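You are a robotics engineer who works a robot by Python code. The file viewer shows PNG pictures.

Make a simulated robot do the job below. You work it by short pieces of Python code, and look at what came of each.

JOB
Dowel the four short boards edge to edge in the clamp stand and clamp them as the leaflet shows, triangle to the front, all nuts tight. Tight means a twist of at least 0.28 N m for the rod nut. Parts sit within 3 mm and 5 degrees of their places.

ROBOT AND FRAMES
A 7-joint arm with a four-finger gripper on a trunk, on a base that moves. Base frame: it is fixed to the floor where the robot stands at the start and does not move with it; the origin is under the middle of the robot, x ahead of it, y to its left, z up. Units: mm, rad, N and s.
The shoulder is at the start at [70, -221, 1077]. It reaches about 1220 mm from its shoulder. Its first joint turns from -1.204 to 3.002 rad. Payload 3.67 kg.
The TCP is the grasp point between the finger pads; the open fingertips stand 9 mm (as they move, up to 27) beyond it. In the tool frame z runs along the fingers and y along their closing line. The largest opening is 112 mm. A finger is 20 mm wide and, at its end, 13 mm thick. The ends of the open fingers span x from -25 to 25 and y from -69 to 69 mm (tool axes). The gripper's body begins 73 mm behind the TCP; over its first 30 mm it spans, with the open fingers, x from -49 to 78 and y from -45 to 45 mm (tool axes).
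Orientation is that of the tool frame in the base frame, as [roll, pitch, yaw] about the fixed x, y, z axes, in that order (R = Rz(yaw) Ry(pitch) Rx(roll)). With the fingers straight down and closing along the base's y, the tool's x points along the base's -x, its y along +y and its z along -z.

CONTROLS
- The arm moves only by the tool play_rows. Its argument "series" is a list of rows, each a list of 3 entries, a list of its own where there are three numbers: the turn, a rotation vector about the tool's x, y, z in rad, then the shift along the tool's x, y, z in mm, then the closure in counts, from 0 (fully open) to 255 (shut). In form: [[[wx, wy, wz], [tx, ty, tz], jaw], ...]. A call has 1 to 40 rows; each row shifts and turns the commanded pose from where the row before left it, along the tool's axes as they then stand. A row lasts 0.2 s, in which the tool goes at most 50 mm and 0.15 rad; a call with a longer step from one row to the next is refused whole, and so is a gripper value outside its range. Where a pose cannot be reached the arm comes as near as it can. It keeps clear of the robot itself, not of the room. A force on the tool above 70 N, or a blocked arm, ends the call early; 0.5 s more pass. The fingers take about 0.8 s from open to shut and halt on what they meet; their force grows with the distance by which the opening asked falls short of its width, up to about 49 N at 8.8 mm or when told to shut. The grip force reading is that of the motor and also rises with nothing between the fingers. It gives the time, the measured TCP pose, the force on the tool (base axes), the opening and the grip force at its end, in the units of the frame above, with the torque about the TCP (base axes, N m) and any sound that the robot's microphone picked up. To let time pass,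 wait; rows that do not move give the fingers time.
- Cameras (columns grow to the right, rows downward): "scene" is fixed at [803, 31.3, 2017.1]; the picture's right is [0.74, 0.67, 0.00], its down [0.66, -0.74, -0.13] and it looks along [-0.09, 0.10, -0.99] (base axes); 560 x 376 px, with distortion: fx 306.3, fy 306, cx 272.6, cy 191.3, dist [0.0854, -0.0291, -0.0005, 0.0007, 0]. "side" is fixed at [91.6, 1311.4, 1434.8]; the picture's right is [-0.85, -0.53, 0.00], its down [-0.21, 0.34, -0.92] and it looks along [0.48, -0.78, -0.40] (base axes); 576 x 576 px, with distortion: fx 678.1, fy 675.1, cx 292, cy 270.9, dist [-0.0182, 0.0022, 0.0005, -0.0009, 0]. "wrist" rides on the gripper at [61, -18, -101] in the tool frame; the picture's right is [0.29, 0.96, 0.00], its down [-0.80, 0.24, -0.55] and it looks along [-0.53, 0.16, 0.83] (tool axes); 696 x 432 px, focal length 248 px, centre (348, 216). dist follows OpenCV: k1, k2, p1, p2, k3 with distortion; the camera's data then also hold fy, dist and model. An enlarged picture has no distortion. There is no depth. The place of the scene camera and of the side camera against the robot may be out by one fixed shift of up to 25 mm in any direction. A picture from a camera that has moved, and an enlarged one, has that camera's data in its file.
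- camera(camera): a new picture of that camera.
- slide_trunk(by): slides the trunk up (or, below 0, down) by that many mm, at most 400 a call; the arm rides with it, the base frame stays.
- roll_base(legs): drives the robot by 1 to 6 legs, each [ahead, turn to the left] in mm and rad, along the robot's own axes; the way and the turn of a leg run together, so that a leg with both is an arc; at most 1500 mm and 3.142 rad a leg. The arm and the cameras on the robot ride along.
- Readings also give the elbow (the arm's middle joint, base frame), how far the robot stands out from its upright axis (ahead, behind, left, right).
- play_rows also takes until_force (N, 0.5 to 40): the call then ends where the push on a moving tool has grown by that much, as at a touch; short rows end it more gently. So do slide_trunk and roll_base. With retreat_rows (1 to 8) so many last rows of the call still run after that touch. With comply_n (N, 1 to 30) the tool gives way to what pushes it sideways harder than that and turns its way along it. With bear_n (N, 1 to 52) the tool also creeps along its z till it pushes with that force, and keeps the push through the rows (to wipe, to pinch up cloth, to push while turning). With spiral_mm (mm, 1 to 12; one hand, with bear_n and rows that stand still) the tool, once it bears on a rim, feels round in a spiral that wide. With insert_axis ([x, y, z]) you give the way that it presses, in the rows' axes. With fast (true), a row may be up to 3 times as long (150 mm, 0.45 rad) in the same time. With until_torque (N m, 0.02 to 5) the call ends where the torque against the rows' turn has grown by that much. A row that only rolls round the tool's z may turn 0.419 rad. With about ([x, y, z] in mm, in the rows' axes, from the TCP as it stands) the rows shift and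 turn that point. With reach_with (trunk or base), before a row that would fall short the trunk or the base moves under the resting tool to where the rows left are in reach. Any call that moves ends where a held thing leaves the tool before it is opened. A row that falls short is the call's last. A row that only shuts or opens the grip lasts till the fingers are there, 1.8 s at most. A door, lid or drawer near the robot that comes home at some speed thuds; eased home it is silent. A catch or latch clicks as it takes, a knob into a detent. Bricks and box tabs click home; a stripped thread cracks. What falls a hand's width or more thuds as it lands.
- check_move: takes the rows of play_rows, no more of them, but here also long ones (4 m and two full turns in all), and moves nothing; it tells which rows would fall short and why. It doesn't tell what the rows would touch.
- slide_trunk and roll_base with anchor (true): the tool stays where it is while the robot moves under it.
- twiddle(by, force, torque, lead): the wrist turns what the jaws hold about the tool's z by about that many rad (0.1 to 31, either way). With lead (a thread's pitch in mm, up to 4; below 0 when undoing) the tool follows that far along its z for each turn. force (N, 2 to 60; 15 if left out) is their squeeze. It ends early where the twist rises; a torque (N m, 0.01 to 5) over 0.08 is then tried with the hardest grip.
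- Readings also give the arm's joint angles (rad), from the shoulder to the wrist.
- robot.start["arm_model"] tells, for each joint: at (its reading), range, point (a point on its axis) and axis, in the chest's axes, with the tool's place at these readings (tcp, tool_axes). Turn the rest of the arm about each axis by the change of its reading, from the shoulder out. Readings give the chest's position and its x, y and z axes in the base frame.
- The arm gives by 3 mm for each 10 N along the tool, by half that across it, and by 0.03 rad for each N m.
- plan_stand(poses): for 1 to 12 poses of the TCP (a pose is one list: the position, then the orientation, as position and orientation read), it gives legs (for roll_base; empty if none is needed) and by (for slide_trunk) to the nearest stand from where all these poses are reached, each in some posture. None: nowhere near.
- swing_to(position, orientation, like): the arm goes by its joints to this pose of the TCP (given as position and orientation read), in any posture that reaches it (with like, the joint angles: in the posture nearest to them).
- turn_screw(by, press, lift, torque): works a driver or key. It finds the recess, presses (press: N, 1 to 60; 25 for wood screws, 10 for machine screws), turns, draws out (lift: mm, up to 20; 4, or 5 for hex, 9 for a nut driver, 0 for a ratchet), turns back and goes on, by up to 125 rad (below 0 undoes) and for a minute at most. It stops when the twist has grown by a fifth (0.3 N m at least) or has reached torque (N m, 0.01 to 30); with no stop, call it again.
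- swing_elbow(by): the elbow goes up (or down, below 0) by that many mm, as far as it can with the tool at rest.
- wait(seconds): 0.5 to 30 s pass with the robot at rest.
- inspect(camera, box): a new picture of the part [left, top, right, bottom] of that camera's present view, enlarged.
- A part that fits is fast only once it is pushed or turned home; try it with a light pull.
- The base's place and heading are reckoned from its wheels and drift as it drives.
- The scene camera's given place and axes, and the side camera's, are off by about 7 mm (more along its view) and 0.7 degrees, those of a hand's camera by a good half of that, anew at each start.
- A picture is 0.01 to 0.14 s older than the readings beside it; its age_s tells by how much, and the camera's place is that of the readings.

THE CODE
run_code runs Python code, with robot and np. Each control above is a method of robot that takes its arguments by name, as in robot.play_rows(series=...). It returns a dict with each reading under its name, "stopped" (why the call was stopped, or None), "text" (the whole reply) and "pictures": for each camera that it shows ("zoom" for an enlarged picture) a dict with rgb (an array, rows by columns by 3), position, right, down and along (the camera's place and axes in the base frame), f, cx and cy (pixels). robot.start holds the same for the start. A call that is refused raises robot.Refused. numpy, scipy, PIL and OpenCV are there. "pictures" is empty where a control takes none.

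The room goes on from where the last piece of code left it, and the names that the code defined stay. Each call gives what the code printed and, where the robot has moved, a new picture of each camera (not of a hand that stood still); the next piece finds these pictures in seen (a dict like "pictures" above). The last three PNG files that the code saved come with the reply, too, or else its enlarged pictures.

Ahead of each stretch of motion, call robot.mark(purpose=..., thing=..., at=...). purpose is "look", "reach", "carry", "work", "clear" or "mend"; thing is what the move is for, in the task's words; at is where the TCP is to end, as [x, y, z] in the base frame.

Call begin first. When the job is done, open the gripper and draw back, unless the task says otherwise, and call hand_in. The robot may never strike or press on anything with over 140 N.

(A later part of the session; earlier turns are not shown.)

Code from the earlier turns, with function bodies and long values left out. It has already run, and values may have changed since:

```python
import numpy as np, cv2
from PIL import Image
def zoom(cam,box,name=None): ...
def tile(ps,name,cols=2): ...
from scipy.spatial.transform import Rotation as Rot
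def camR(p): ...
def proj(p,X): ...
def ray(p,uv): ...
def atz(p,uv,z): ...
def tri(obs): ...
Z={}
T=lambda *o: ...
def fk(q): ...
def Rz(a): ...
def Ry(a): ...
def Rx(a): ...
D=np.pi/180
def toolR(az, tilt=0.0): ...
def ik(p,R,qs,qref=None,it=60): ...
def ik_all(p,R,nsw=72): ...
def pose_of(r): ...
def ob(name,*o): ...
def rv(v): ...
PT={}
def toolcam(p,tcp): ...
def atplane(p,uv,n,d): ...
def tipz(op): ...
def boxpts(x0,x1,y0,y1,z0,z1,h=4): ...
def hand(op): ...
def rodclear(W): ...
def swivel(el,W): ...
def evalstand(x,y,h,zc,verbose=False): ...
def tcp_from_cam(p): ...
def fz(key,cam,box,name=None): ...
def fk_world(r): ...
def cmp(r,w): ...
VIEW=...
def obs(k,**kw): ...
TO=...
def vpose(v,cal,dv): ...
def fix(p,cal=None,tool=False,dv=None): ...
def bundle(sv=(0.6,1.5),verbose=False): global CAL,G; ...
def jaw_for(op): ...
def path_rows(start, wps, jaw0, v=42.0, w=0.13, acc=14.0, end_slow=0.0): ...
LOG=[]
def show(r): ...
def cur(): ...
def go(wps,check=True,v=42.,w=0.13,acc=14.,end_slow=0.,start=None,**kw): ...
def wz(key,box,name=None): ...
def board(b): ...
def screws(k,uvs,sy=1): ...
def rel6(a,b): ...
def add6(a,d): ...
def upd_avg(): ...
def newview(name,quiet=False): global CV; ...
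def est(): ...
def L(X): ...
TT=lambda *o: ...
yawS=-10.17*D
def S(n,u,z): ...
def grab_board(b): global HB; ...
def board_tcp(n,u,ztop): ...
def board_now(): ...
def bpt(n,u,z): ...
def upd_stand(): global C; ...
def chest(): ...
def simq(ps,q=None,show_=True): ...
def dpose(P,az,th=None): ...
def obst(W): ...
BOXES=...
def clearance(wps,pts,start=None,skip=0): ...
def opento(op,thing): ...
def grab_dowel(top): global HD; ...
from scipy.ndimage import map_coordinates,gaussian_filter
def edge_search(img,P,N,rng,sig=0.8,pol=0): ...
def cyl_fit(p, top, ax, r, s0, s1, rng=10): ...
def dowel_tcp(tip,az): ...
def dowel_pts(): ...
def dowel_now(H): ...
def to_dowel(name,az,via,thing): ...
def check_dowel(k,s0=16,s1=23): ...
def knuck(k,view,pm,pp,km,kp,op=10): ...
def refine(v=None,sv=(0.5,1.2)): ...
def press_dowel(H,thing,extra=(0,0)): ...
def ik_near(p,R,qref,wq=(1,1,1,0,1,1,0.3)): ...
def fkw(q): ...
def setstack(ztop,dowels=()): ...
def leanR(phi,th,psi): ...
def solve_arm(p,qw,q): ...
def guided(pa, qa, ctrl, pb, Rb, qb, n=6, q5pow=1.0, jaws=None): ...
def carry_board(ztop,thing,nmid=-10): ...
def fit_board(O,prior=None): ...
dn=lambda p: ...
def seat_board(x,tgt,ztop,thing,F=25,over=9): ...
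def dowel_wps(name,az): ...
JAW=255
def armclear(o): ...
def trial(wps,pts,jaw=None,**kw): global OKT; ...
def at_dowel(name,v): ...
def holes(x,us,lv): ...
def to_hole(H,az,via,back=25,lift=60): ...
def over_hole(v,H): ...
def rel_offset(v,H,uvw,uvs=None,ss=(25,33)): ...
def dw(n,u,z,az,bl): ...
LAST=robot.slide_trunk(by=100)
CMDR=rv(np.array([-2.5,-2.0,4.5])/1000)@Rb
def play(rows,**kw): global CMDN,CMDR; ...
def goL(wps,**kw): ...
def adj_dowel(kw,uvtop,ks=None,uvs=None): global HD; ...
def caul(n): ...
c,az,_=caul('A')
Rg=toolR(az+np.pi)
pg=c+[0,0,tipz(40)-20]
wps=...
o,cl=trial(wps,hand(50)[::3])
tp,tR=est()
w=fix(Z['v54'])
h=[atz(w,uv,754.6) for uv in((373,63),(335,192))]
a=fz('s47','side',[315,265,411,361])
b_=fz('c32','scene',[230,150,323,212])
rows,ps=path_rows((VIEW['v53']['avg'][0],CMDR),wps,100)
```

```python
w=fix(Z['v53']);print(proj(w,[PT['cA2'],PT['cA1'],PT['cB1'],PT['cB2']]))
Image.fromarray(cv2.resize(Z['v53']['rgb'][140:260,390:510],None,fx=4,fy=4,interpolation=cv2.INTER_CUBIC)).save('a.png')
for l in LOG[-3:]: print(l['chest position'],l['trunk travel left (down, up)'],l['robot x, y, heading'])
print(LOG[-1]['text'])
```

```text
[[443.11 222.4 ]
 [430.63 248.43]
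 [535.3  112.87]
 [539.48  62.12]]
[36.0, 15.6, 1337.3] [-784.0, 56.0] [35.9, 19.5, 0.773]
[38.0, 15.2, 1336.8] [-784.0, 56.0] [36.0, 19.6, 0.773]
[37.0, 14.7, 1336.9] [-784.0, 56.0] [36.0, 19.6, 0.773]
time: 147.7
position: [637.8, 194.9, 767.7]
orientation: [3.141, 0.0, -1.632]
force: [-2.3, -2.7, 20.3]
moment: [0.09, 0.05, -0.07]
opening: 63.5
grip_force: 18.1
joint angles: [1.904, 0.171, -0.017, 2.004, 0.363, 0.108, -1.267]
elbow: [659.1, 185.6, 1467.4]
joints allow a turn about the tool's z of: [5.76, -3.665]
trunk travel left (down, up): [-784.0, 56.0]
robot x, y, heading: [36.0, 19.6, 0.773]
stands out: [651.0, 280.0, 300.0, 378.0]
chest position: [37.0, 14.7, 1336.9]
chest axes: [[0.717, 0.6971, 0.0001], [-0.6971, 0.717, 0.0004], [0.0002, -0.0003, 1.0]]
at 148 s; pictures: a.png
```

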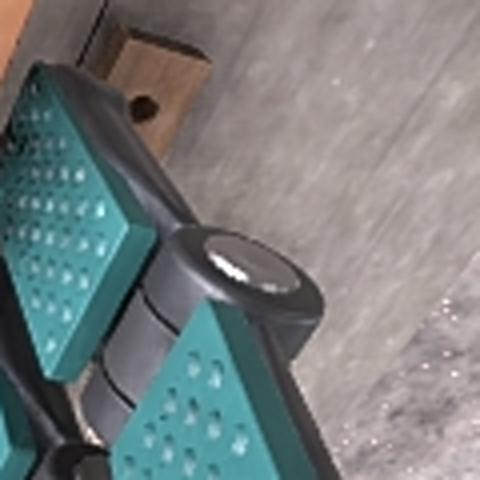

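```python
tp,tR=est();cn=(h[0]+h[1])/2
robot.mark(purpose='mend',thing='first clamp block: lift off it and line up again',at=[float(cn[0]),float(cn[1]),800.])
pstart=np.array([tp[0],tp[1],pg[2]])
go([(pstart+[0,0,36],None,8,jaw_for(66)),(np.array([cn[0],cn[1],pg[2]+40]),None,0,jaw_for(68))],start=(pstart,CMDR),v=14,acc=7)
newview('v55');tp,tR=est()
a=wz('w45',[300,70,430,160]);b_=wz('w46',[280,160,410,250]);tile([a,b_],'a.png');print(proj(fix(a),h[0]),proj(fix(b_),h[1]))
```

```text
t 150.3 pos [641.3, 163.3, 800.6] ori [-3.141, 0.003, -1.633] F [0.8, 0.5, 0.8] M [0.0, -0.03, 0.02] op 67.6 0.2 q [1.976, 0.225, -0.052, 2.079, 0.314, 0.12, -1.278] stop: None
  > joints allow a turn about the tool's z of: [5.76, -3.665]
  meas-cmd mrad [ 2.95 -0.88  0.2 ]
  rows 7 err [-0.84 -0.4  -0.79] [ 2.95 -0.88  0.2 ]
v55 cam-tcp [-0.46 -2.44 -0.11 -2.24  0.02 -0.06] fk-tcp [ 0.24 -0.77 -0.44 -1.79  0.04 -1.66] 
  est [642.37 163.31 800.78] [179.96   0.17 -93.53]
[[326.68 262.48]] [[298.02 237.29]]
at 150 s; pictures: scene, wrist, side, a.png
```

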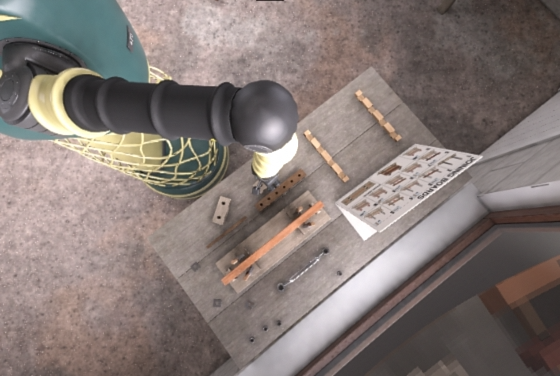

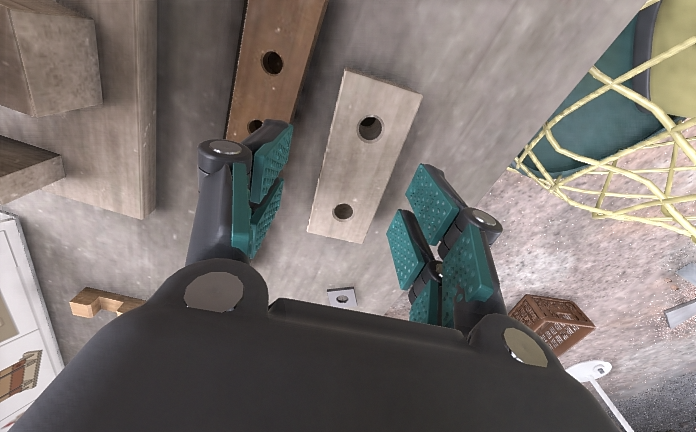

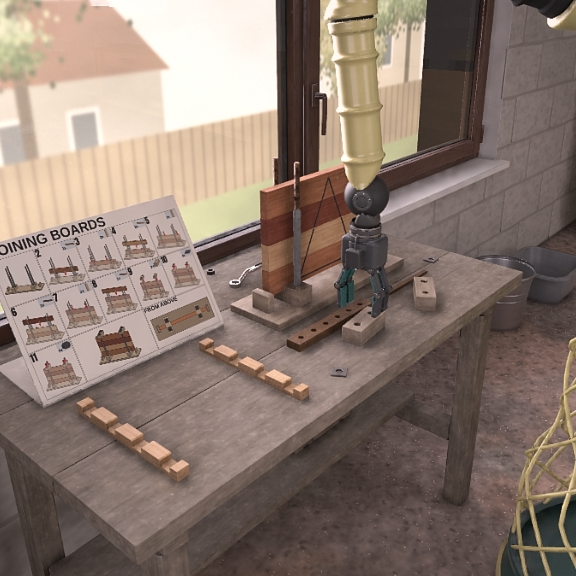

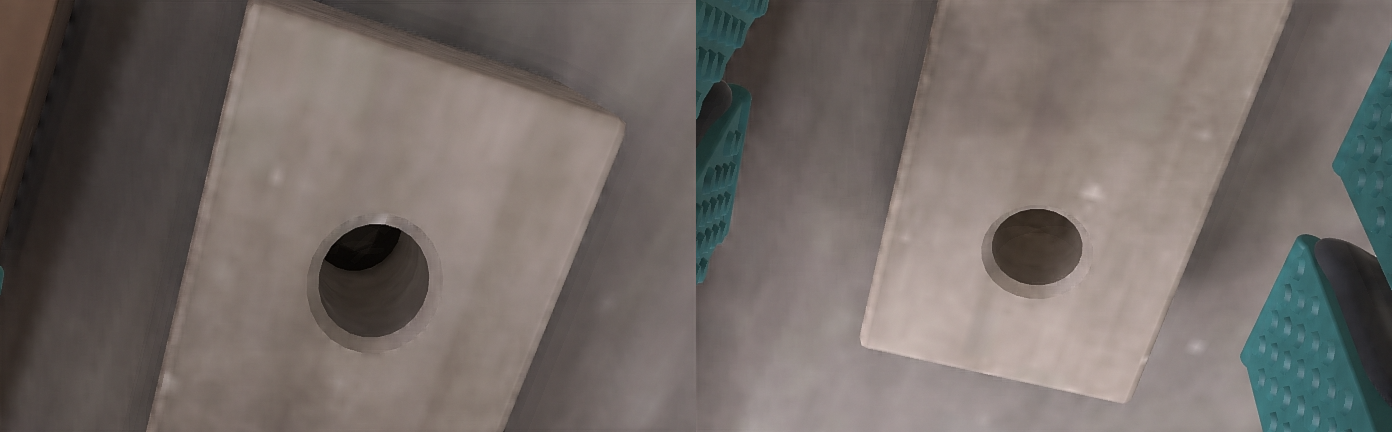

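```python
h=[atz(fix(Z['w45']),(374.5,284),754.7),atz(fix(Z['w46']),(340,253),754.7)];print(h,np.linalg.norm(h[0]-h[1]))
w=fix(Z['w45']);e=[atz(w,uv,754.7) for uv in((247,2),(624,123))];e2=[atz(fix(Z['w46']),uv,754.7) for uv in((165,344),(431,402))];print('width',np.linalg.norm(e[0]-e[1]),np.linalg.norm(e2[0]-e2[1]),'len',np.linalg.norm(e[0]-e2[0]))
print('hole dia',np.linalg.norm(atz(w,(307,283),754.7)-atz(w,(442,283),754.7)),np.linalg.norm(atz(w,(318,281),753.2)-atz(w,(429,281),753.2)))
cn=(h[0]+h[1])/2;az=np.arctan2(*(h[0]-h[1])[[1,0]]);Rg=toolR(az);pg=cn+[0,0,tipz(44)-20]
robot.mark(purpose='reach',thing='first clamp block',at=pg.tolist())
go([(pg+[0,0,24],Rg,6,jaw_for(62)),(pg,Rg,0,jaw_for(58))],start=est(),v=12,acc=7,until_force=6)
newview('v56');tp,tR=est();print(tR.T@(cn-tp),Rot.from_matrix(tR@Rg.T).as_rotvec()*1000)
if not LAST['stopped']:
    play([[[0,0,0],[0,0,0],255]]);newview('v57')
    a=wz('w47',[310,85,426,175]);b_=wz('w48',[275,195,391,275]);tile([a,b_],'a.png')
```

```text
[array([634.28, 134.72, 754.7 ]), array([637.08, 195.01, 754.7 ])] 60.35328433202509
width 44.27889799415307 43.627819991457024 len 108.49444479172426
hole dia 16.418932318594507 13.623652934675047
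t 152.5 pos [638.0, 164.5, 760.9] ori [3.141, -0.002, -1.619] F [0.5, -0.6, -0.4] M [0.03, 0.02, 0.03] op 58.5 0.1 q [1.894, 0.223, -0.03, 2.03, 0.3, 0.15, -1.271] stop: None
  > joints allow a turn about the tool's z of: [5.76, -3.665]
  meas-cmd mrad [ 1.05  1.15 -1.07]
  rows 6 err [ 2.32 -0.36 -0.36] [-1.97  0.69 -1.84]
v56 cam-tcp [-1.   -0.4  -0.05  2.21 -0.   -0.87] fk-tcp [ 0.01  0.91 -1.18  1.4   0.27 -2.04] 
  est [637.85 164.84 761.31] [-179.97   -0.12  -92.71]
[0.07 2.17 6.61] [-2.11 -0.51 -0.87]
t 153.5 pos [636.3, 164.6, 760.5] ori [3.139, -0.002, -1.619] F [-0.09, 0.39, 0.66] M [-0.02, 0.01, 0.01] op 44.8 48.9 q [1.892, 0.223, -0.03, 2.03, 0.298, 0.152, -1.271] stop: None
  > joints allow a turn about the tool's z of: [5.76, -3.665]
  meas-cmd mrad [ 1.14  3.15 -1.08]
v57 cam-tcp [-0.77 -1.63 -0.28  3.52 -0.18 -1.08] fk-tcp [ 0.63 -0.36 -0.73  3.98  0.9  -4.02] 
  est [636.97 164.62 760.83] [179.99  -0.13 -92.66]
at 154 s; pictures: scene, wrist, side, a.png
```

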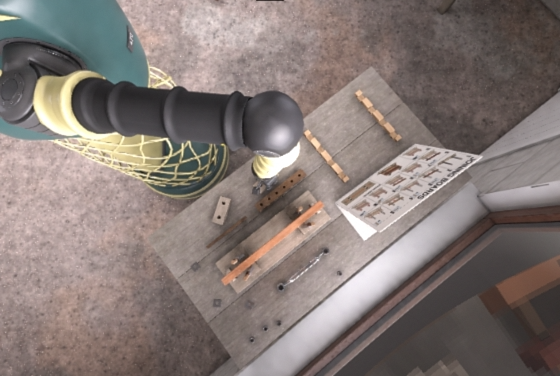

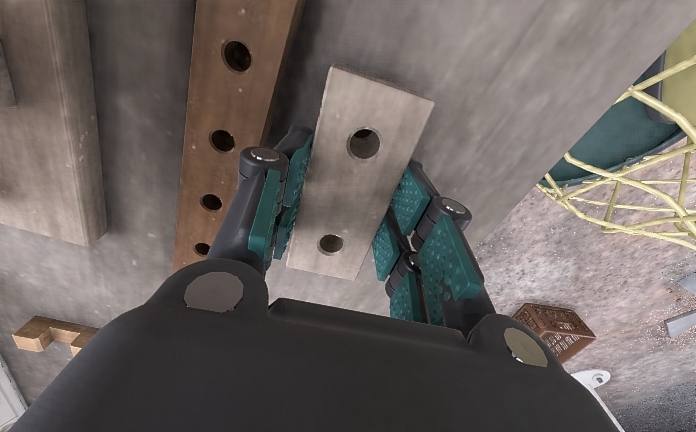

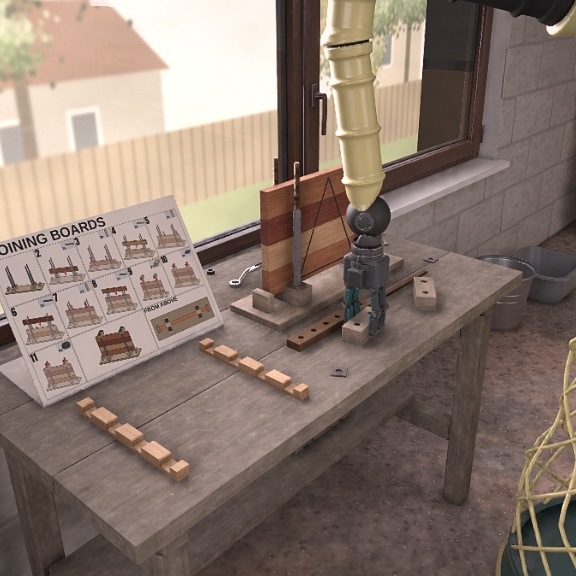

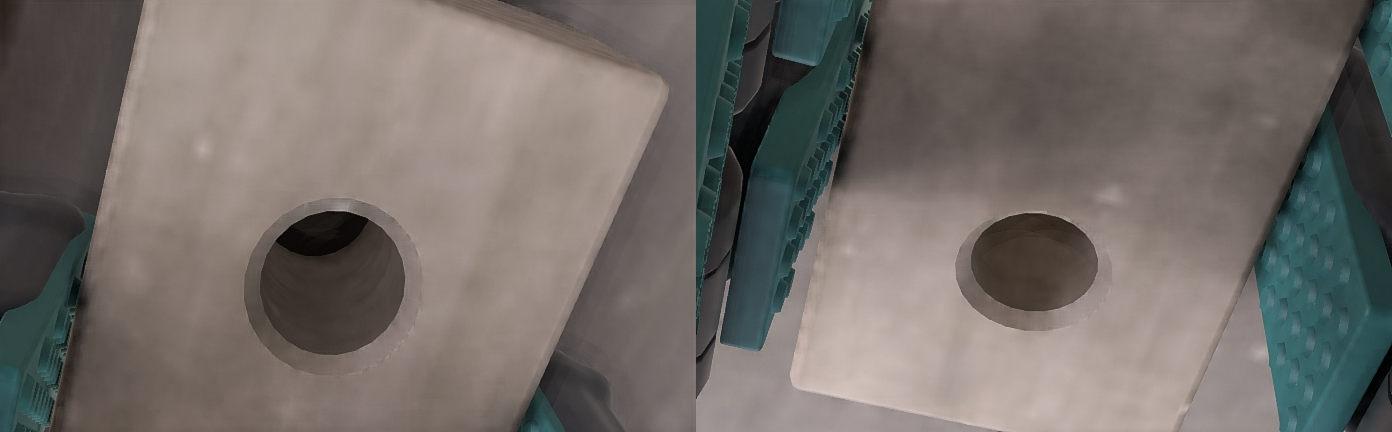

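```python
def circle_fit(p,c,r,nrm=(0,0,1.),rng=1.5,rr=0.5,arc=None,cap=40):
    nrm=np.array(nrm,float);nrm/=np.linalg.norm(nrm);e1=np.cross(nrm,[0,1,0.01]);e1/=np.linalg.norm(e1);e2=np.cross(nrm,e1)
    a=np.linspace(0,2*np.pi,72,endpoint=False);U=np.outer(np.cos(a),e1)+np.outer(np.sin(a),e2)
    im=gaussian_filter(p['rgb'].astype(np.float32),(1,1,0));gy,gx=np.gradient(im,axis=(0,1));c=np.array(c,float)
    P=proj(p,c+r*U);T=np.roll(P,-1,0)-np.roll(P,1,0);N=np.c_[T[:,1],-T[:,0]];N/=np.linalg.norm(N,axis=1)[:,None]
    keep=np.ones(72,bool) if arc is None else arc(P-proj(p,c))
    def score(x):
        P=(proj(p,c+x[0]*e1+x[1]*e2+(r+x[2])*U)-0.5).astype(np.float32)
        g=cv2.remap(gx,P[None,:,0].copy(),P[None,:,1].copy(),cv2.INTER_LINEAR)[0]*N[:,:1]+cv2.remap(gy,P[None,:,0].copy(),P[None,:,1].copy(),cv2.INTER_LINEAR)[0]*N[:,1:]
        return np.sqrt(np.minimum(np.linalg.norm(g,axis=1),cap))[keep].mean()
    best=np.zeros(3);st=max(0.1,1.2*np.linalg.norm(c-p['position'])/p['f'])
    for R1_,R2_,s in((rng,rr,st),(st,min(st,rr),st/4)):
        g=[best+[x,y,z] for x in np.arange(-R1_,R1_+1e-6,s) for y in np.arange(-R1_,R1_+1e-6,s) for z in np.arange(-R2_,R2_+1e-6,s)]
        sc=[score(x) for x in g];best=g[int(np.argmax(sc))]
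    return c+best[0]*e1+best[1]*e2,r+best[2],max(sc)
def draw(p,curves,col=(0,255,0)):
    im=p['rgb'].copy()
    for X in curves:
        for uv in proj(p,X): cv2.circle(im,(int(round((uv[0]-.5)*8)),int(round((uv[1]-.5)*8))),8,col,-1,cv2.LINE_AA,3)
    return im
def circ(c,r,n=24,R=np.eye(3)):
    a=np.linspace(0,2*np.pi,n,endpoint=False);return np.array(c)+r*np.c_[np.cos(a),np.sin(a),0*a]@R.T
def grab_caul(k1,k2,ztop,g=None):
    global HC
    tp,tR=est();up=tR.T@[0,0,1.];up[1]=0;up/=np.linalg.norm(up);zt=tp[2]-ztop;out=[]
    for k,x in((k1,30),(k2,-30)):
        p=fix(Z[k],tool=True);c0=np.array([x,0,zt-x*up[0]/up[2]]) if g is None else atplane(p,g[len(out)],up,up@[0,0,zt])
        o=circle_fit(p,c0,8.2,up,rng=1.0,rr=0.3);print(o);out.append(o[0])
    ex=out[0]-out[1];print('spacing',np.linalg.norm(ex));ex/=np.linalg.norm(ex)
    HC=((out[0]+out[1])/2,np.c_[-ex,np.cross(up,-ex),up]);return out
o=grab_caul('w47','w48',754.7,[(333.5,289),(337.5,272)])
tile([draw(fix(Z[k],tool=True),[circ(x,8.2)]) for k,x in zip(('w47','w48'),o)],'a.png')
def caul_tcp(P,yaw):
    R=Rz(yaw)@HC[1].T;return np.array(P,float)-R@HC[0],R
CP=boxpts(-55,55,-22.5,22.5,-35,0,6)
def rodpair(s):
    a,b=PT['rodF'+s],PT['rodR'+s];return (a+b)/2,np.arctan2(*(b-a)[[1,0]])
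m,yr=rodpair('+');print(L(m),yr/D,np.linalg.norm(PT['rodF+']-PT['rodR+']))
p1,R1=caul_tcp(m+[0,0,35+10],yr);tp,tR=est()
wps=[(tp+[0,0,120],None,90),(caul_tcp(S(-170,135,1150),yr)[0],rv([0,0,0.35])@R1,110),(p1+[0,0,35],R1,30),(p1,R1,0)]
o,cl=trial(wps,np.vstack([CP@HC[1].T+HC[0],hand(45)[::5]]),v=32);print(o[:,5]);rows,ps=path_rows((tp,CMDR),wps,JAW,v=32);print(robot.check_move(series=rows)['text'])
```

```text
(array([30.44, -0.11,  6.2 ]), np.float64(8.2464115677538), np.float64(3.223659469625523))
(array([-29.88,  -0.18,   6.07]), np.float64(7.9959574041982435), np.float64(3.7581101339882883))
spacing 60.32037486765455
[  -0.22  129.64 1058.19] -10.466105236391417 60.054162458293646
rows 22 ik err 0.0007 max dq 0.11 margin [0.43 0.18 1.91 0.27 2.06 1.23 1.73] arm clear 107 
 end [   2.32   -0.09   -0.64    1.89    0.8    -0.74   -0.11    0.    512.56  203.01 1668.17] 
 [9, 23, 32, 44, 57, 71, 85, 99, 113, 117, 119, 118, 116, 113, 114, 112, 110, 108, 106, 104, 103, 101, 100, 99, 99, 99, 96, 93, 91, 88, 86, 83, 81, 78, 75, 70, 65, 60, 55, 52, 51, 50, 49, 48, 47, 42, 31, 16, 10]
[ 0.14  0.13  0.11  0.08  0.04 -0.01 -0.06 -0.12 -0.18 -0.24 -0.32 -0.4  -0.48 -0.56 -0.63 -0.68 -0.72 -0.74 -0.77 -0.77 -0.75 -0.74]
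every row is in reach
at 154 s; pictures: scene, wrist, side, a.png
```

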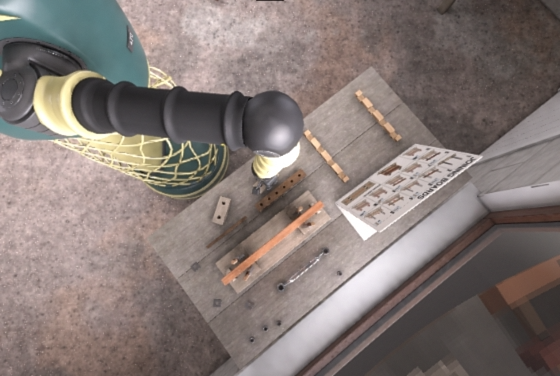

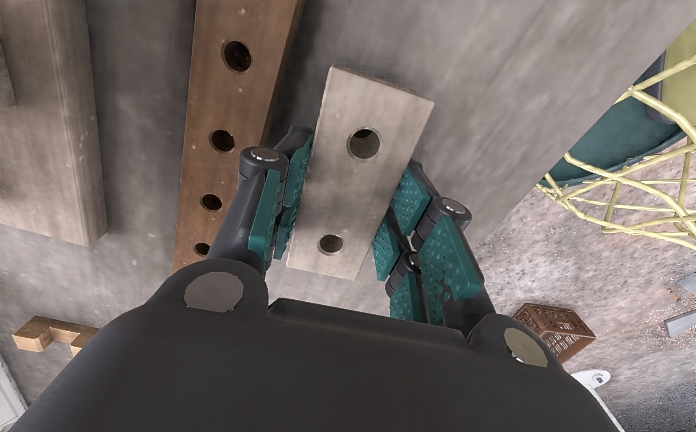

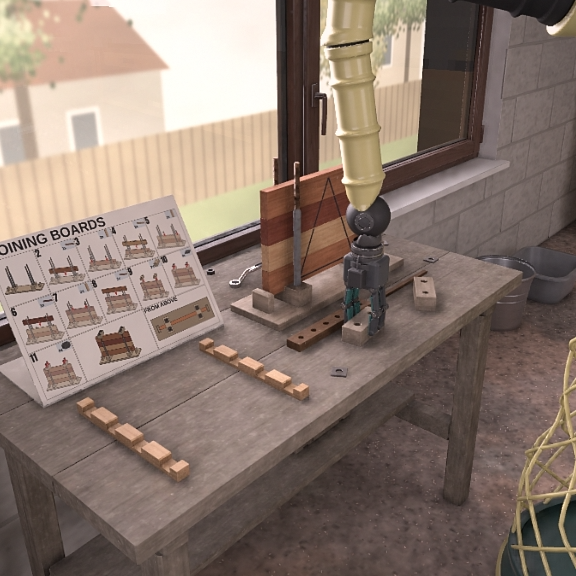

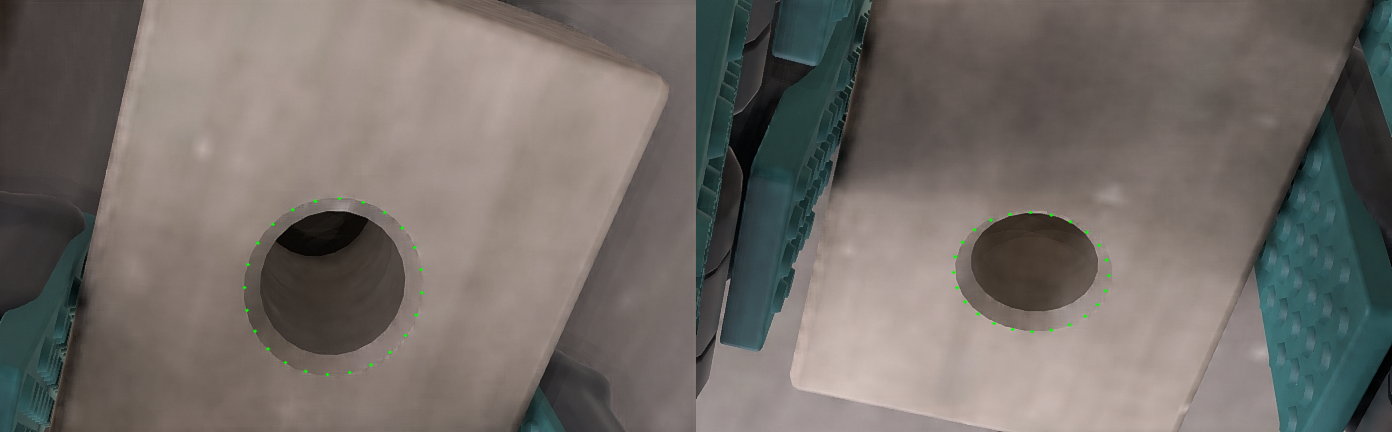

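```python
m=S(0,130.1,1058.2);yr=yawS
p1,R1=caul_tcp(m+[0,0,35+10],yr)
wps=[(tp+[0,0,120],None,90),(caul_tcp(S(-170,135,1150),yr)[0],rv([0,0,0.35])@R1,110),(p1+[0,0,35],R1,30),(p1,R1,0)]
robot.mark(purpose='carry',thing='first clamp block onto the left rods',at=(p1-[0,0,61]).tolist())
goL(wps,v=32)
newview('v58')
def caul_now(m):
    tp,tR=est();c=Rz(-yawS)@(tp+tR@HC[0]-m);e=Rot.from_matrix(Rz(-yawS)@tR@HC[1]).as_rotvec()*1000;print('caul top - rod tops',c,'rot',e);return c,e
caul_now(m)
a=wz('w49',[310,85,426,175]);b_=fz('s48','side',[240,85,336,181]);b_['view']=CV;tile([a,b_],'a.png');c_=fz('c33','scene',[270,180,363,242],'b.png');c_['view']=CV
```

```text
t 158.4 pos [848.0, 126.9, 1111.0] ori [3.14, -0.003, 2.964] F [-0.4, 0.2, -1.0] M [0.02, -0.03, 0.05] op 44.8 49.2 q [2.321, -0.087, -0.635, 1.888, 0.796, -0.744, -0.112] stop: None
  > joints allow a turn about the tool's z of: [3.316, -4.363]
  meas-cmd mrad [ 1.71  0.47 -1.27]
  rows 22 err [ 0.34 -1.75  1.67] [ 1.7   0.47 -1.25]
v58 cam-tcp [ 1.18  1.49  1.73  0.28 -0.6   1.13] fk-tcp [ 0.59  2.12  0.3   0.47  0.38 -0.55] 
  est [ 847.63  128.19 1110.33] [179.92  -0.17 169.81]
caul top - rod tops [ 0.04 -0.45 45.99] rot [ 1.34  0.69 -1.45]
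at 158 s; pictures: scene, wrist, side, a.png, b.png
```

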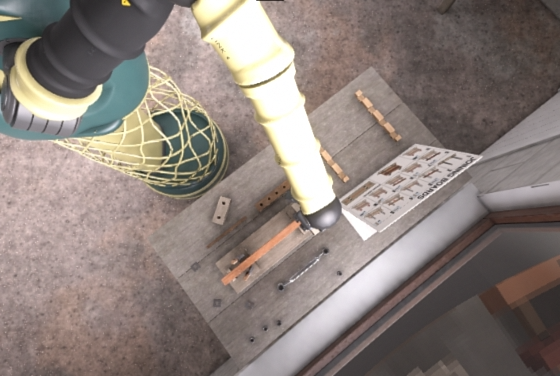

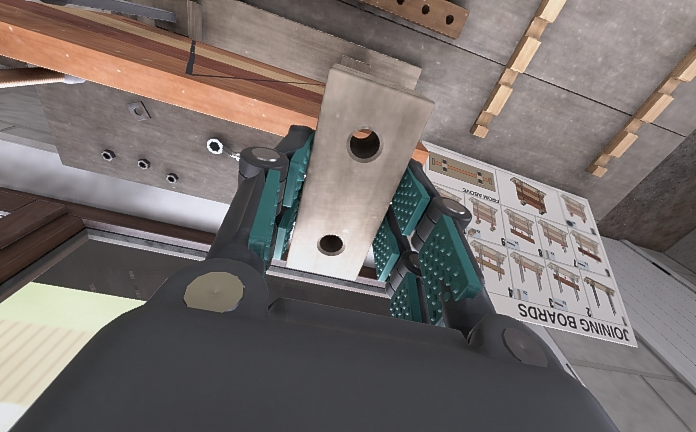

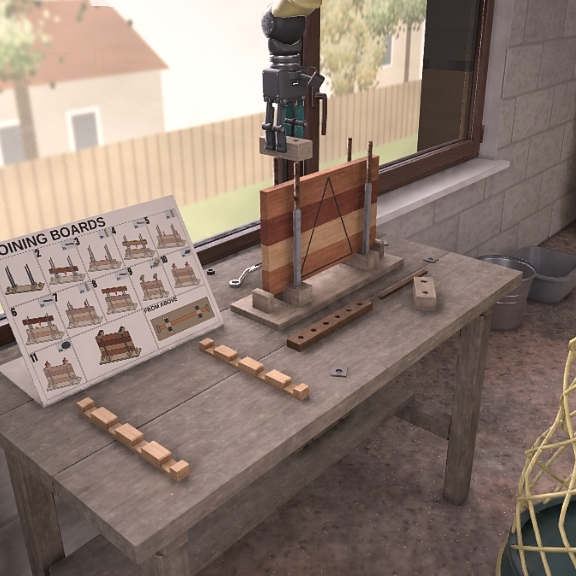

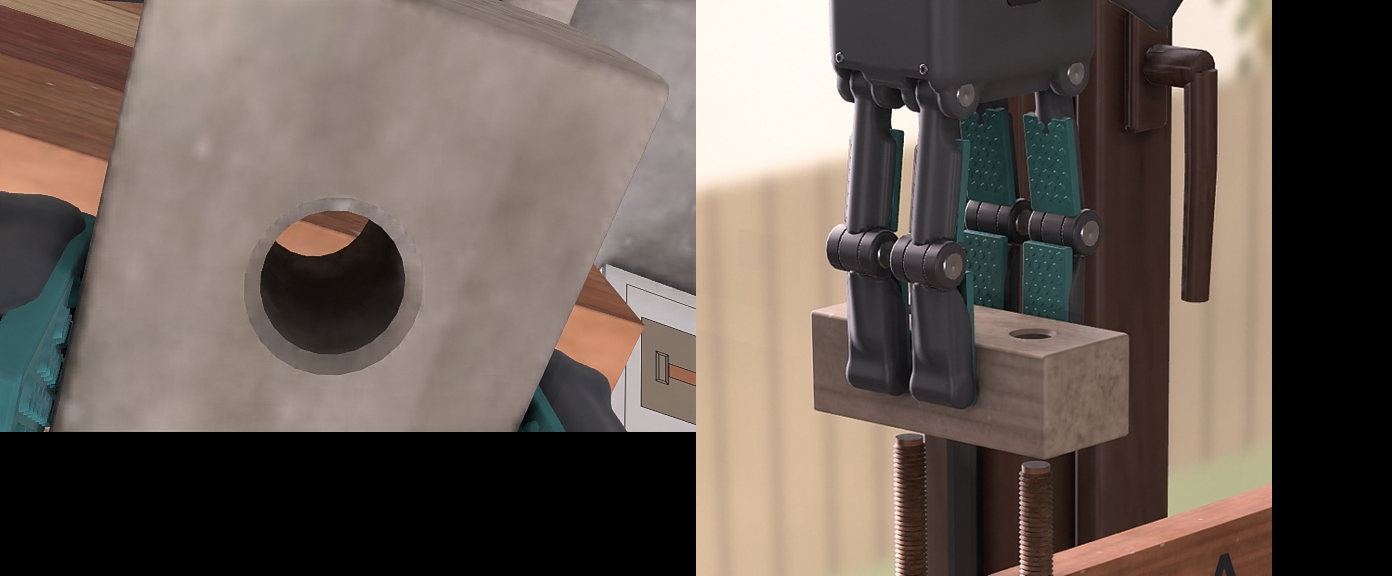

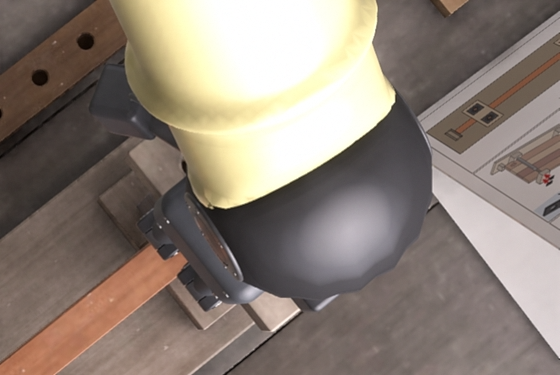

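```python
print(proj(fix(Z['s48']),[PT['rodF+'],PT['rodR+']]))
TO.append(('s48',(227,69),lambda g:(g[0],g[1],g[3]),0.7));TO.append(('s48',(143,57),lambda g:(-g[0],g[1],g[3]),0.7))
hp=HC[0]+HC[1]@[-30,0,0];TO.append(('s48',(337.5,334),lambda g,hp=hp:hp,0.7))
a=wz('w50',[85,95,201,195]);p=fix(a);ims=[]
for n,r_ in(('nu1',5.6),('nu2',5.6),('nu3',5.6),('wa3',6.5)):
    o=circle_fit(p,PT[n],r_,rng=3,rr=0.8);print(n,o[0]-PT[n],o[1:]);ims.append(circ(o[0],o[1],12));obs('w50',**{n:tuple(proj(p,o[0])[0])})
Image.fromarray(draw(p,ims)).save('a.png');a['sig']=1.2
refine();ce=caul_now(m)
```

```text
[[339.44 466.25]
 [213.28 438.64]]
nu1 [ 0.09 -0.1   0.  ] (np.float64(6.257418092065671), np.float64(6.324555320336758))
nu2 [0.19 0.57 0.  ] (np.float64(6.483551860119117), np.float64(6.324555320336758))
nu3 [-0.16  0.04  0.  ] (np.float64(6.180372883587998), np.float64(6.324555320336758))
wa3 [-0.52  0.53  0.  ] (np.float64(6.756459275033207), np.float64(6.071313111347703))
dv [ 0.45  0.19  0.34 -0.3   0.75 -0.33] res [-0.3  0.7  0.4 -0.4 -0.8 -0.7  0.5  0.   0.4 -0.1  0.8  0.6 -0.6 -0.2]
caul top - rod tops [ 0.44 -0.18 46.33] rot [ 0.91  1.38 -1.78]
at 158 s; pictures: a.png
```

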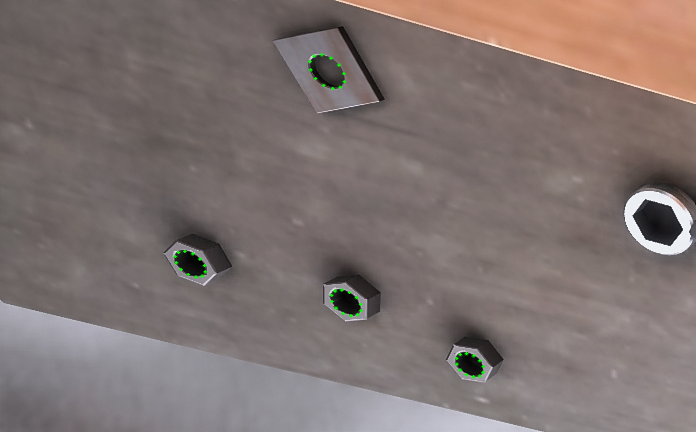

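```python
def seat_caul(m,thing):
    c,e=caul_now(m);tp,tR=est();cor=Rz(yawS)@[-c[0],-c[1],0];Rn=Rz(yawS)@rv(-e/1000*0.7)@Rz(-yawS)@tR
    robot.mark(purpose='carry',thing=thing,at=(tp+cor-[0,0,c[2]+16]).tolist())
    go([(tp+cor-[0,0,5],Rn,2),(tp+cor-[0,0,c[2]+16+6],Rn,0)],start=(tp,tR),v=5,acc=5,w=0.02,until_force=12)
seat_caul(m,'first clamp block onto the left rods')
newview('v59');caul_now(m)
a=wz('w51',[290,90,440,290]);b_=fz('s49','side',[240,115,336,211]);tile([a,b_],'a.png')
```

```text
caul top - rod tops [ 0.44 -0.18 46.33] rot [ 0.91  1.38 -1.78]
t 161.9 pos [847.8, 128.8, 1048.0] ori [3.141, -0.001, 2.964] F [0.0, -0.2, -0.3] M [-0.05, -0.04, 0.0] op 44.8 48.7 q [2.248, -0.04, -0.585, 1.88, 0.843, -0.651, -0.145] stop: stopped in row 15: the force on the tool changed by as much as was asked; the commanded pose now lies on the row's line, as far along as the tool got
  > joints allow a turn about the tool's z of: [3.316, -4.363]
  > stopped in row 15: the force on the tool changed by as much as was asked; the commanded pose now lies on the row's line, as far along as the tool got
  meas-cmd mrad [ 0.88 -0.57 -2.3 ]
  rows 15 err [0.13 0.16 5.67] [ 0.02 -1.68 -0.72]
v59 cam-tcp [ 0.28  1.37 -2.56  2.   -0.85  0.71] fk-tcp [ 1.22  0.48 -1.44 -0.27 -0.04  1.76] 
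  est [ 847.42  129.49 1049.33] [180.    -0.04 169.78]
caul top - rod tops [ -0.38   0.79 -15.  ] rot [ 0.01 -1.53 -2.07]
at 162 s; pictures: scene, wrist, side, a.png
```

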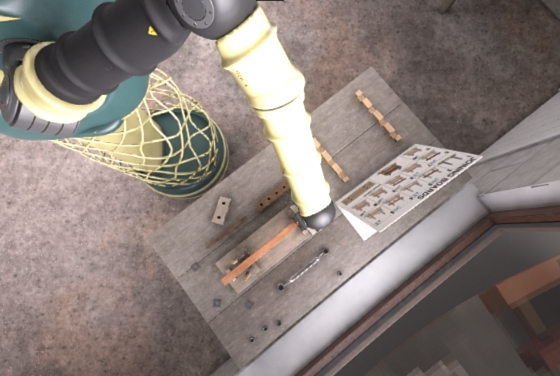

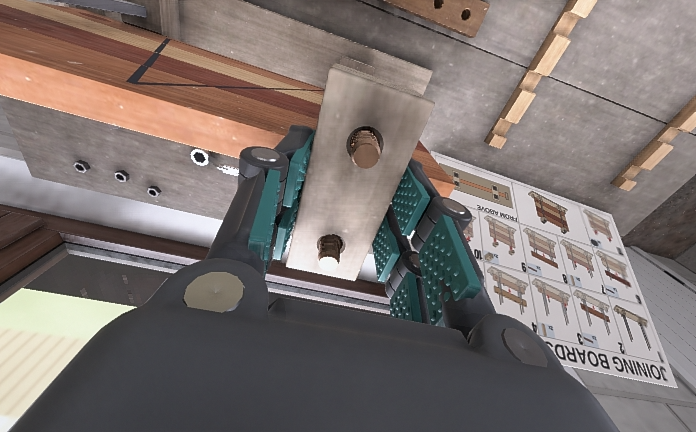

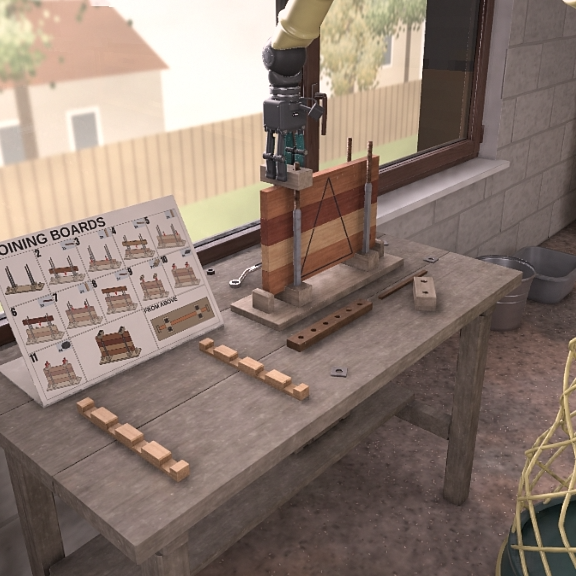

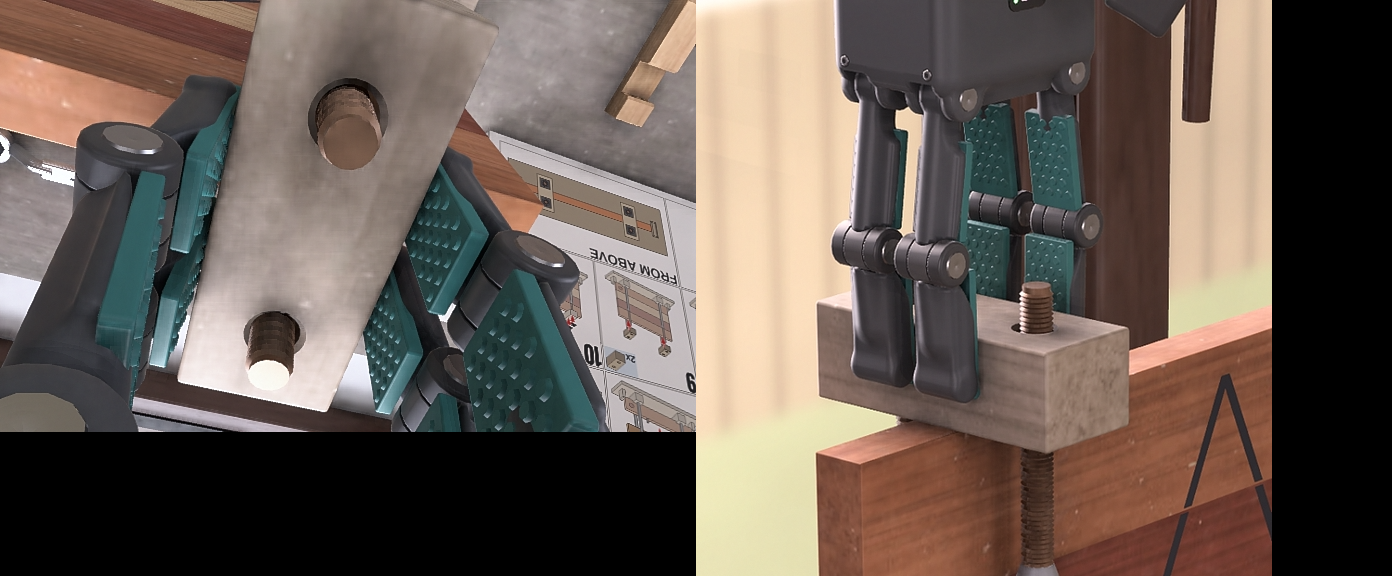

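```python
obs('w51',rodFP=(350,141.5),rodRP=(270,374));Z['w51']['sig']=1.0;Z['s49']['view']='v59'
TO.append(('s49',(231,75),lambda g:(g[0],g[1],g[3]),0.7));TO.append(('s49',(148,61),lambda g:(-g[0],g[1],g[3]),0.7))
opento(60,'first clamp block')
newview('v60',True);tp,tR=est()
BOXES['cA']=(np.array([-55,107,1007]),np.array([55,153,1042]))
c,az,_=caul('B');Rg=toolR(az);pg=c+[0,0,tipz(45)-20];BOXES.pop('caulB');
wps=[(tp+[0,0,62],None,25,None),(S(-150,70,1085),rv([0,0,-0.3])@tR,90,jaw_for(66)),(pg+[0,0,150],Rg,90,None),(pg+[0,0,50],Rg,0,jaw_for(66))]
o,cl=trial(wps,hand(60)[::3],v=36);print(o[:,4],o[:,5]);rows,ps=path_rows((tp,CMDR),wps,JAW,v=36);print(robot.check_move(series=rows)['text'])
```

```text
t 162.4 pos [848.2, 128.8, 1047.5] ori [3.141, -0.001, 2.964] F [0.37, -0.08, 0.55] M [0.01, -0.02, -0.05] op 60.2 0.3 q [2.246, -0.04, -0.585, 1.88, 0.843, -0.651, -0.145] stop: None
  > joints allow a turn about the tool's z of: [3.316, -4.363]
  meas-cmd mrad [ 0.88 -0.57 -2.3 ]
rows 18 ik err 0.0003 max dq 0.39 margin [0.44 0.26 1.94 0.07 1.51 1.29 2.74] arm clear 100 
 end [   2.16    1.13   -0.08    2.33    0.8     0.66    0.15    0.    714.   -293.5  1427.36] 
 [7, 8, 20, 29, 30, 26, 21, 18, 16, 20, 27, 29, 35, 41, 50, 60, 69, 76, 84, 93, 102, 112, 122, 129, 133, 133, 132, 131, 131, 132, 133, 129, 122, 115, 102, 87, 72, 66]
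[0.84 0.82 0.82 0.86 0.91 0.96 1.03 1.11 1.22 1.35 1.32 1.15 1.03 0.94 0.87 0.83 0.81 0.8 ] [-0.66 -0.7  -0.72 -0.68 -0.63 -0.58 -0.51 -0.42 -0.31 -0.14  0.25  0.39  0.49  0.57  0.62  0.65  0.66  0.66]
every row is in reach
at 162 s; pictures: scene, wrist, side
```

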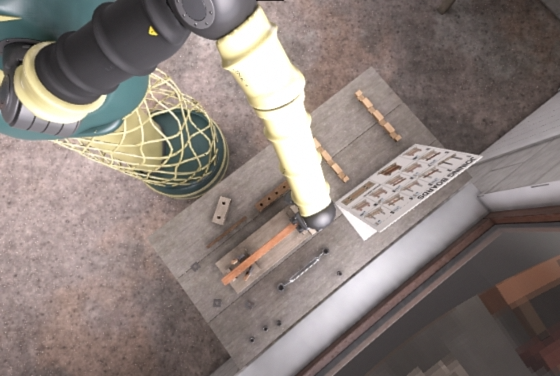

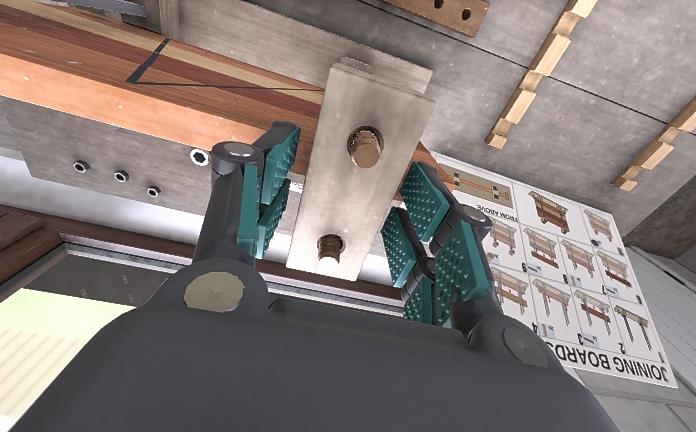

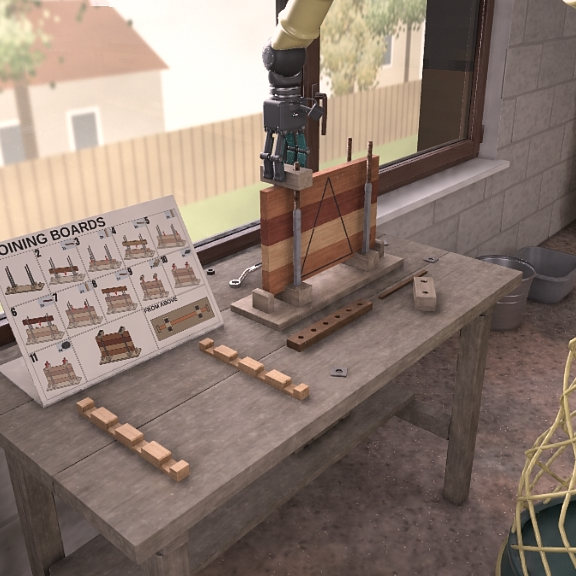

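```python
ph=pg+[0,0,50];pa=tp+Rz(yawS)@[-45,0,0]+[0,0,62];qa=simq([(pa,tR)],show_=False)[-1,:7]
for q5 in(0.0,0.4):
    qb=ik_near(ph,Rg,np.array([2.1,.55,-.3,2.3,q5,.35,.8]),wq=(0,0,0,0,1,0.3,0));print(qb)
    for pw in(1.0,1.6):
        wps=[(tp+[0,0,62],None,22,None)]+guided(pa,qa,S(-215,0,1060),ph,Rg,qb,q5pow=pw,jaws=(jaw_for(60),jaw_for(66)))
        o,cl=trial(wps,hand(60)[::3],v=36);print(o[:,4],o[:,5]);rows,ps=path_rows((tp,CMDR),wps,JAW,v=36);print(robot.check_move(series=rows)['text'],[round(np.arccos(np.clip(-R[2,2],-1,1))/D) for p,R in ps])
```

```text
[ 2.02  0.58 -0.27  2.33 -0.02  0.39  1.29]
rows 18 ik err 0.0004 max dq 0.28 margin [0.6  0.22 1.93 0.12 1.62 1.28 2.8 ] arm clear 100 
 end [   2.16    1.09   -0.09    2.33    0.77    0.63    0.2     0.    719.67 -274.49 1436.7 ] 
 [7, 8, 21, 30, 29, 23, 17, 13, 11, 17, 19, 22, 28, 37, 47, 56, 63, 73, 83, 92, 102, 112, 121, 131, 136, 138, 140, 139, 131, 124, 117, 111, 98, 85, 72, 66]
[0.84 0.82 0.81 0.84 0.87 0.9  0.95 1.   1.07 1.15 1.25 1.24 1.12 1.   0.89 0.83 0.79 0.77] [-0.66 -0.69 -0.73 -0.68 -0.64 -0.59 -0.53 -0.45 -0.37 -0.25 -0.08  0.19  0.36  0.47  0.55  0.6   0.62  0.63]
every row is in reach [0, 0, 0, 2, 3, 4, 5, 6, 6, 6, 6, 5, 5, 3, 2, 1, 0, 0]
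rows 18 ik err 0.0008 max dq 0.24 margin [0.61 0.21 1.93 0.12 1.7  1.28 2.76] arm clear 100 
 end [   2.16    1.11   -0.09    2.33    0.78    0.64    0.18    0.    717.39 -282.46 1432.92] 
 [7, 8, 20, 29, 29, 23, 18, 14, 11, 16, 19, 22, 29, 37, 47, 56, 63, 71, 80, 89, 98, 107, 115, 124, 132, 137, 138, 140, 139, 132, 125, 119, 113, 104, 93, 82, 71, 66]
[0.84 0.82 0.8  0.82 0.84 0.86 0.89 0.94 1.   1.07 1.15 1.16 1.08 0.98 0.89 0.83 0.8  0.78] [-0.66 -0.69 -0.73 -0.69 -0.64 -0.59 -0.52 -0.44 -0.35 -0.23 -0.07  0.15  0.33  0.46  0.55  0.6   0.63  0.64]
every row is in reach [0, 0, 1, 2, 4, 6, 7, 8, 8, 7, 6, 5, 4, 3, 2, 1, 0, 0]
[ 2.08  0.77 -0.2   2.33  0.38  0.43  0.78]
rows 18 ik err 0.001 max dq 0.28 margin [0.54 0.28 1.94 0.12 1.55 1.28 2.68] arm clear 100 
 end [   2.17    1.14   -0.08    2.33    0.8     0.67    0.13    0.    712.77 -297.26 1425.45] 
 [7, 8, 21, 30, 29, 24, 18, 14, 12, 18, 20, 23, 29, 38, 47, 57, 64, 73, 83, 93, 103, 112, 122, 132, 134, 135, 137, 133, 131, 124, 117, 111, 99, 85, 72, 66]
[0.84 0.82 0.81 0.85 0.89 0.93 0.99 1.05 1.13 1.22 1.31 1.24 1.11 1.01 0.91 0.85 0.82 0.8 ] [-0.66 -0.69 -0.72 -0.68 -0.63 -0.57 -0.51 -0.43 -0.34 -0.22 -0.02  0.26  0.4   0.5   0.58  0.63  0.66  0.67]
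every row is in reach [0, 0, 0, 0, 0, 1, 1, 1, 1, 2, 2, 2, 2, 2, 1, 1, 0, 0]
rows 18 ik err 0.0008 max dq 0.27 margin [0.54 0.27 1.94 0.12 1.61 1.28 2.66] arm clear 100 
 end [   2.17    1.16   -0.07    2.33    0.81    0.68    0.12    0.    710.78 -303.15 1422.32] 
 [7, 8, 21, 30, 29, 23, 18, 14, 12, 19, 20, 24, 31, 39, 49, 58, 65, 74, 84, 94, 103, 113, 122, 131, 134, 135, 137, 133, 131, 125, 118, 112, 99, 86, 72, 66]
[0.84 0.82 0.81 0.84 0.87 0.91 0.96 1.02 1.09 1.17 1.26 1.21 1.1  1.   0.91 0.86 0.82 0.81] [-0.66 -0.69 -0.72 -0.68 -0.63 -0.57 -0.51 -0.43 -0.33 -0.21 -0.02  0.24  0.39  0.5   0.59  0.64  0.67  0.68]
every row is in reach [0, 0, 0, 1, 1, 1, 2, 2, 2, 2, 2, 2, 2, 2, 1, 0, 0, 0]
at 162 s; pictures: scene, wrist, side
```

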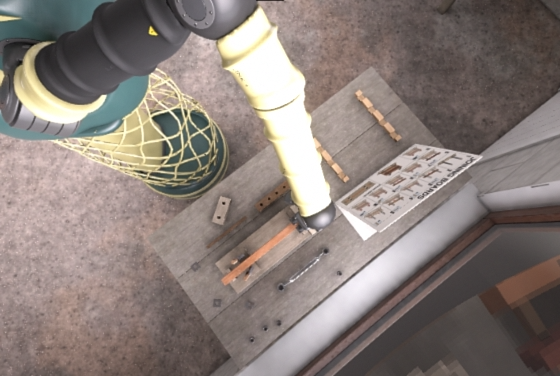

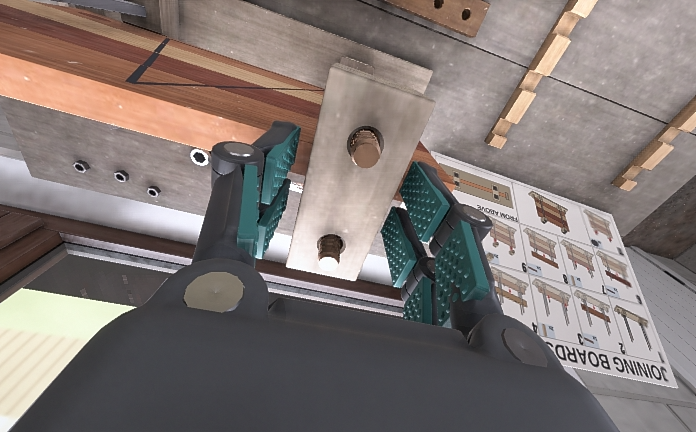

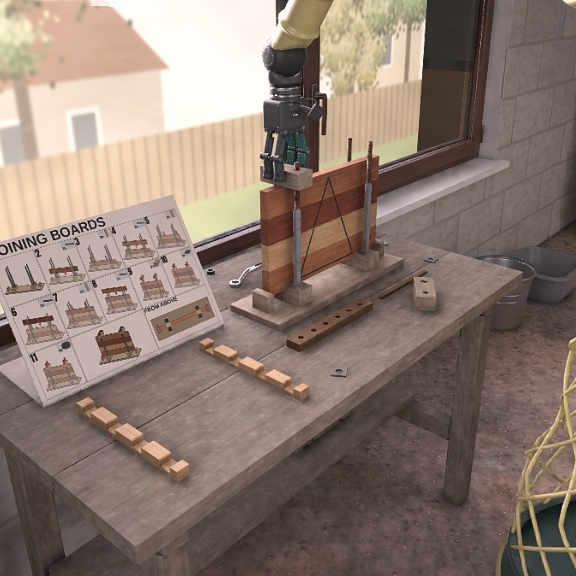

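```python
pa=tp+Rz(yawS)@[-65,0,0]+[0,0,66];qa=simq([(pa,tR)],show_=False)[-1,:7];qb=ik_near(ph,Rg,np.array([2.1,.55,-.3,2.3,0,.35,.8]),wq=(0,0,0,0,1,0.3,0))
wps=[(tp+[0,0,66],None,25,None)]+guided(pa,qa,S(-220,0,1060),ph,Rg,qb,q5pow=1.6,jaws=(jaw_for(60),jaw_for(66)))
o,cl=trial(wps,hand(60)[::3],v=30);assert OKT and cl[2:].min()>15
robot.mark(purpose='reach',thing='second clamp block',at=pg.tolist())
goL(wps,v=30)
newview('v61');tp,tR=est()
a=wz('w52',[300,70,430,160]);b_=wz('w53',[280,155,410,245])
h=[circle_fit(fix(p),PT[n],8.2,rng=3,rr=0.2) for p,n in((a,'cB1'),(b_,'cB2'))];print(h,PT['cB1'],PT['cB2']);h=[x[0] for x in h]
tile([draw(fix(p),[circ(x,8.2)]) for p,x in zip((a,b_),h)],'a.png')
```

```text
rows 21 ik err 0.0005 max dq 0.2 margin [0.59 0.2  1.93 0.12 1.71 1.28 2.78] arm clear 100 
 end [   2.16    1.1    -0.09    2.33    0.78    0.64    0.18    0.    718.19 -279.73 1434.24] 
 [7, 8, 21, 30, 33, 28, 23, 19, 16, 22, 27, 31, 37, 45, 53, 62, 70, 76, 84, 93, 101, 109, 118, 126, 134, 141, 141, 142, 142, 134, 127, 121, 115, 105, 94, 82, 71, 66]
t 167.6 pos [585.5, -49.4, 812.7] ori [-3.139, 0.002, 1.999] F [1.1, -0.7, 0.3] M [-0.03, 0.0, -0.05] op 65.9 0.3 q [2.149, 1.044, -0.112, 2.337, 0.738, 0.597, 0.267] stop: None
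  > joints allow a turn about the tool's z of: [3.142, -5.934]
  meas-cmd mrad [-2.91  1.53 -5.54]
  rows 21 err [-0.28 -0.09  1.47] [-2.9   1.52 -5.55]
v61 cam-tcp [-1.19 -0.45  0.58 -1.89 -0.25 -2.34] fk-tcp [-1.53  0.11 -0.08 -1.7  -0.13 -0.44] 
  est [585.77 -50.27 812.53] [-179.92    0.12  114.59]
[(array([572.2 , -21.47, 754.74]), np.float64(8.289579786060452), np.float64(2.9951459134697904)), (array([597.97, -76.36, 754.72]), np.float64(7.860041692990432), np.float64(3.8989075857921733))] [573.09 -21.91 754.74] [598.47 -76.7  754.72]
at 168 s; pictures: scene, wrist, side, a.png
```

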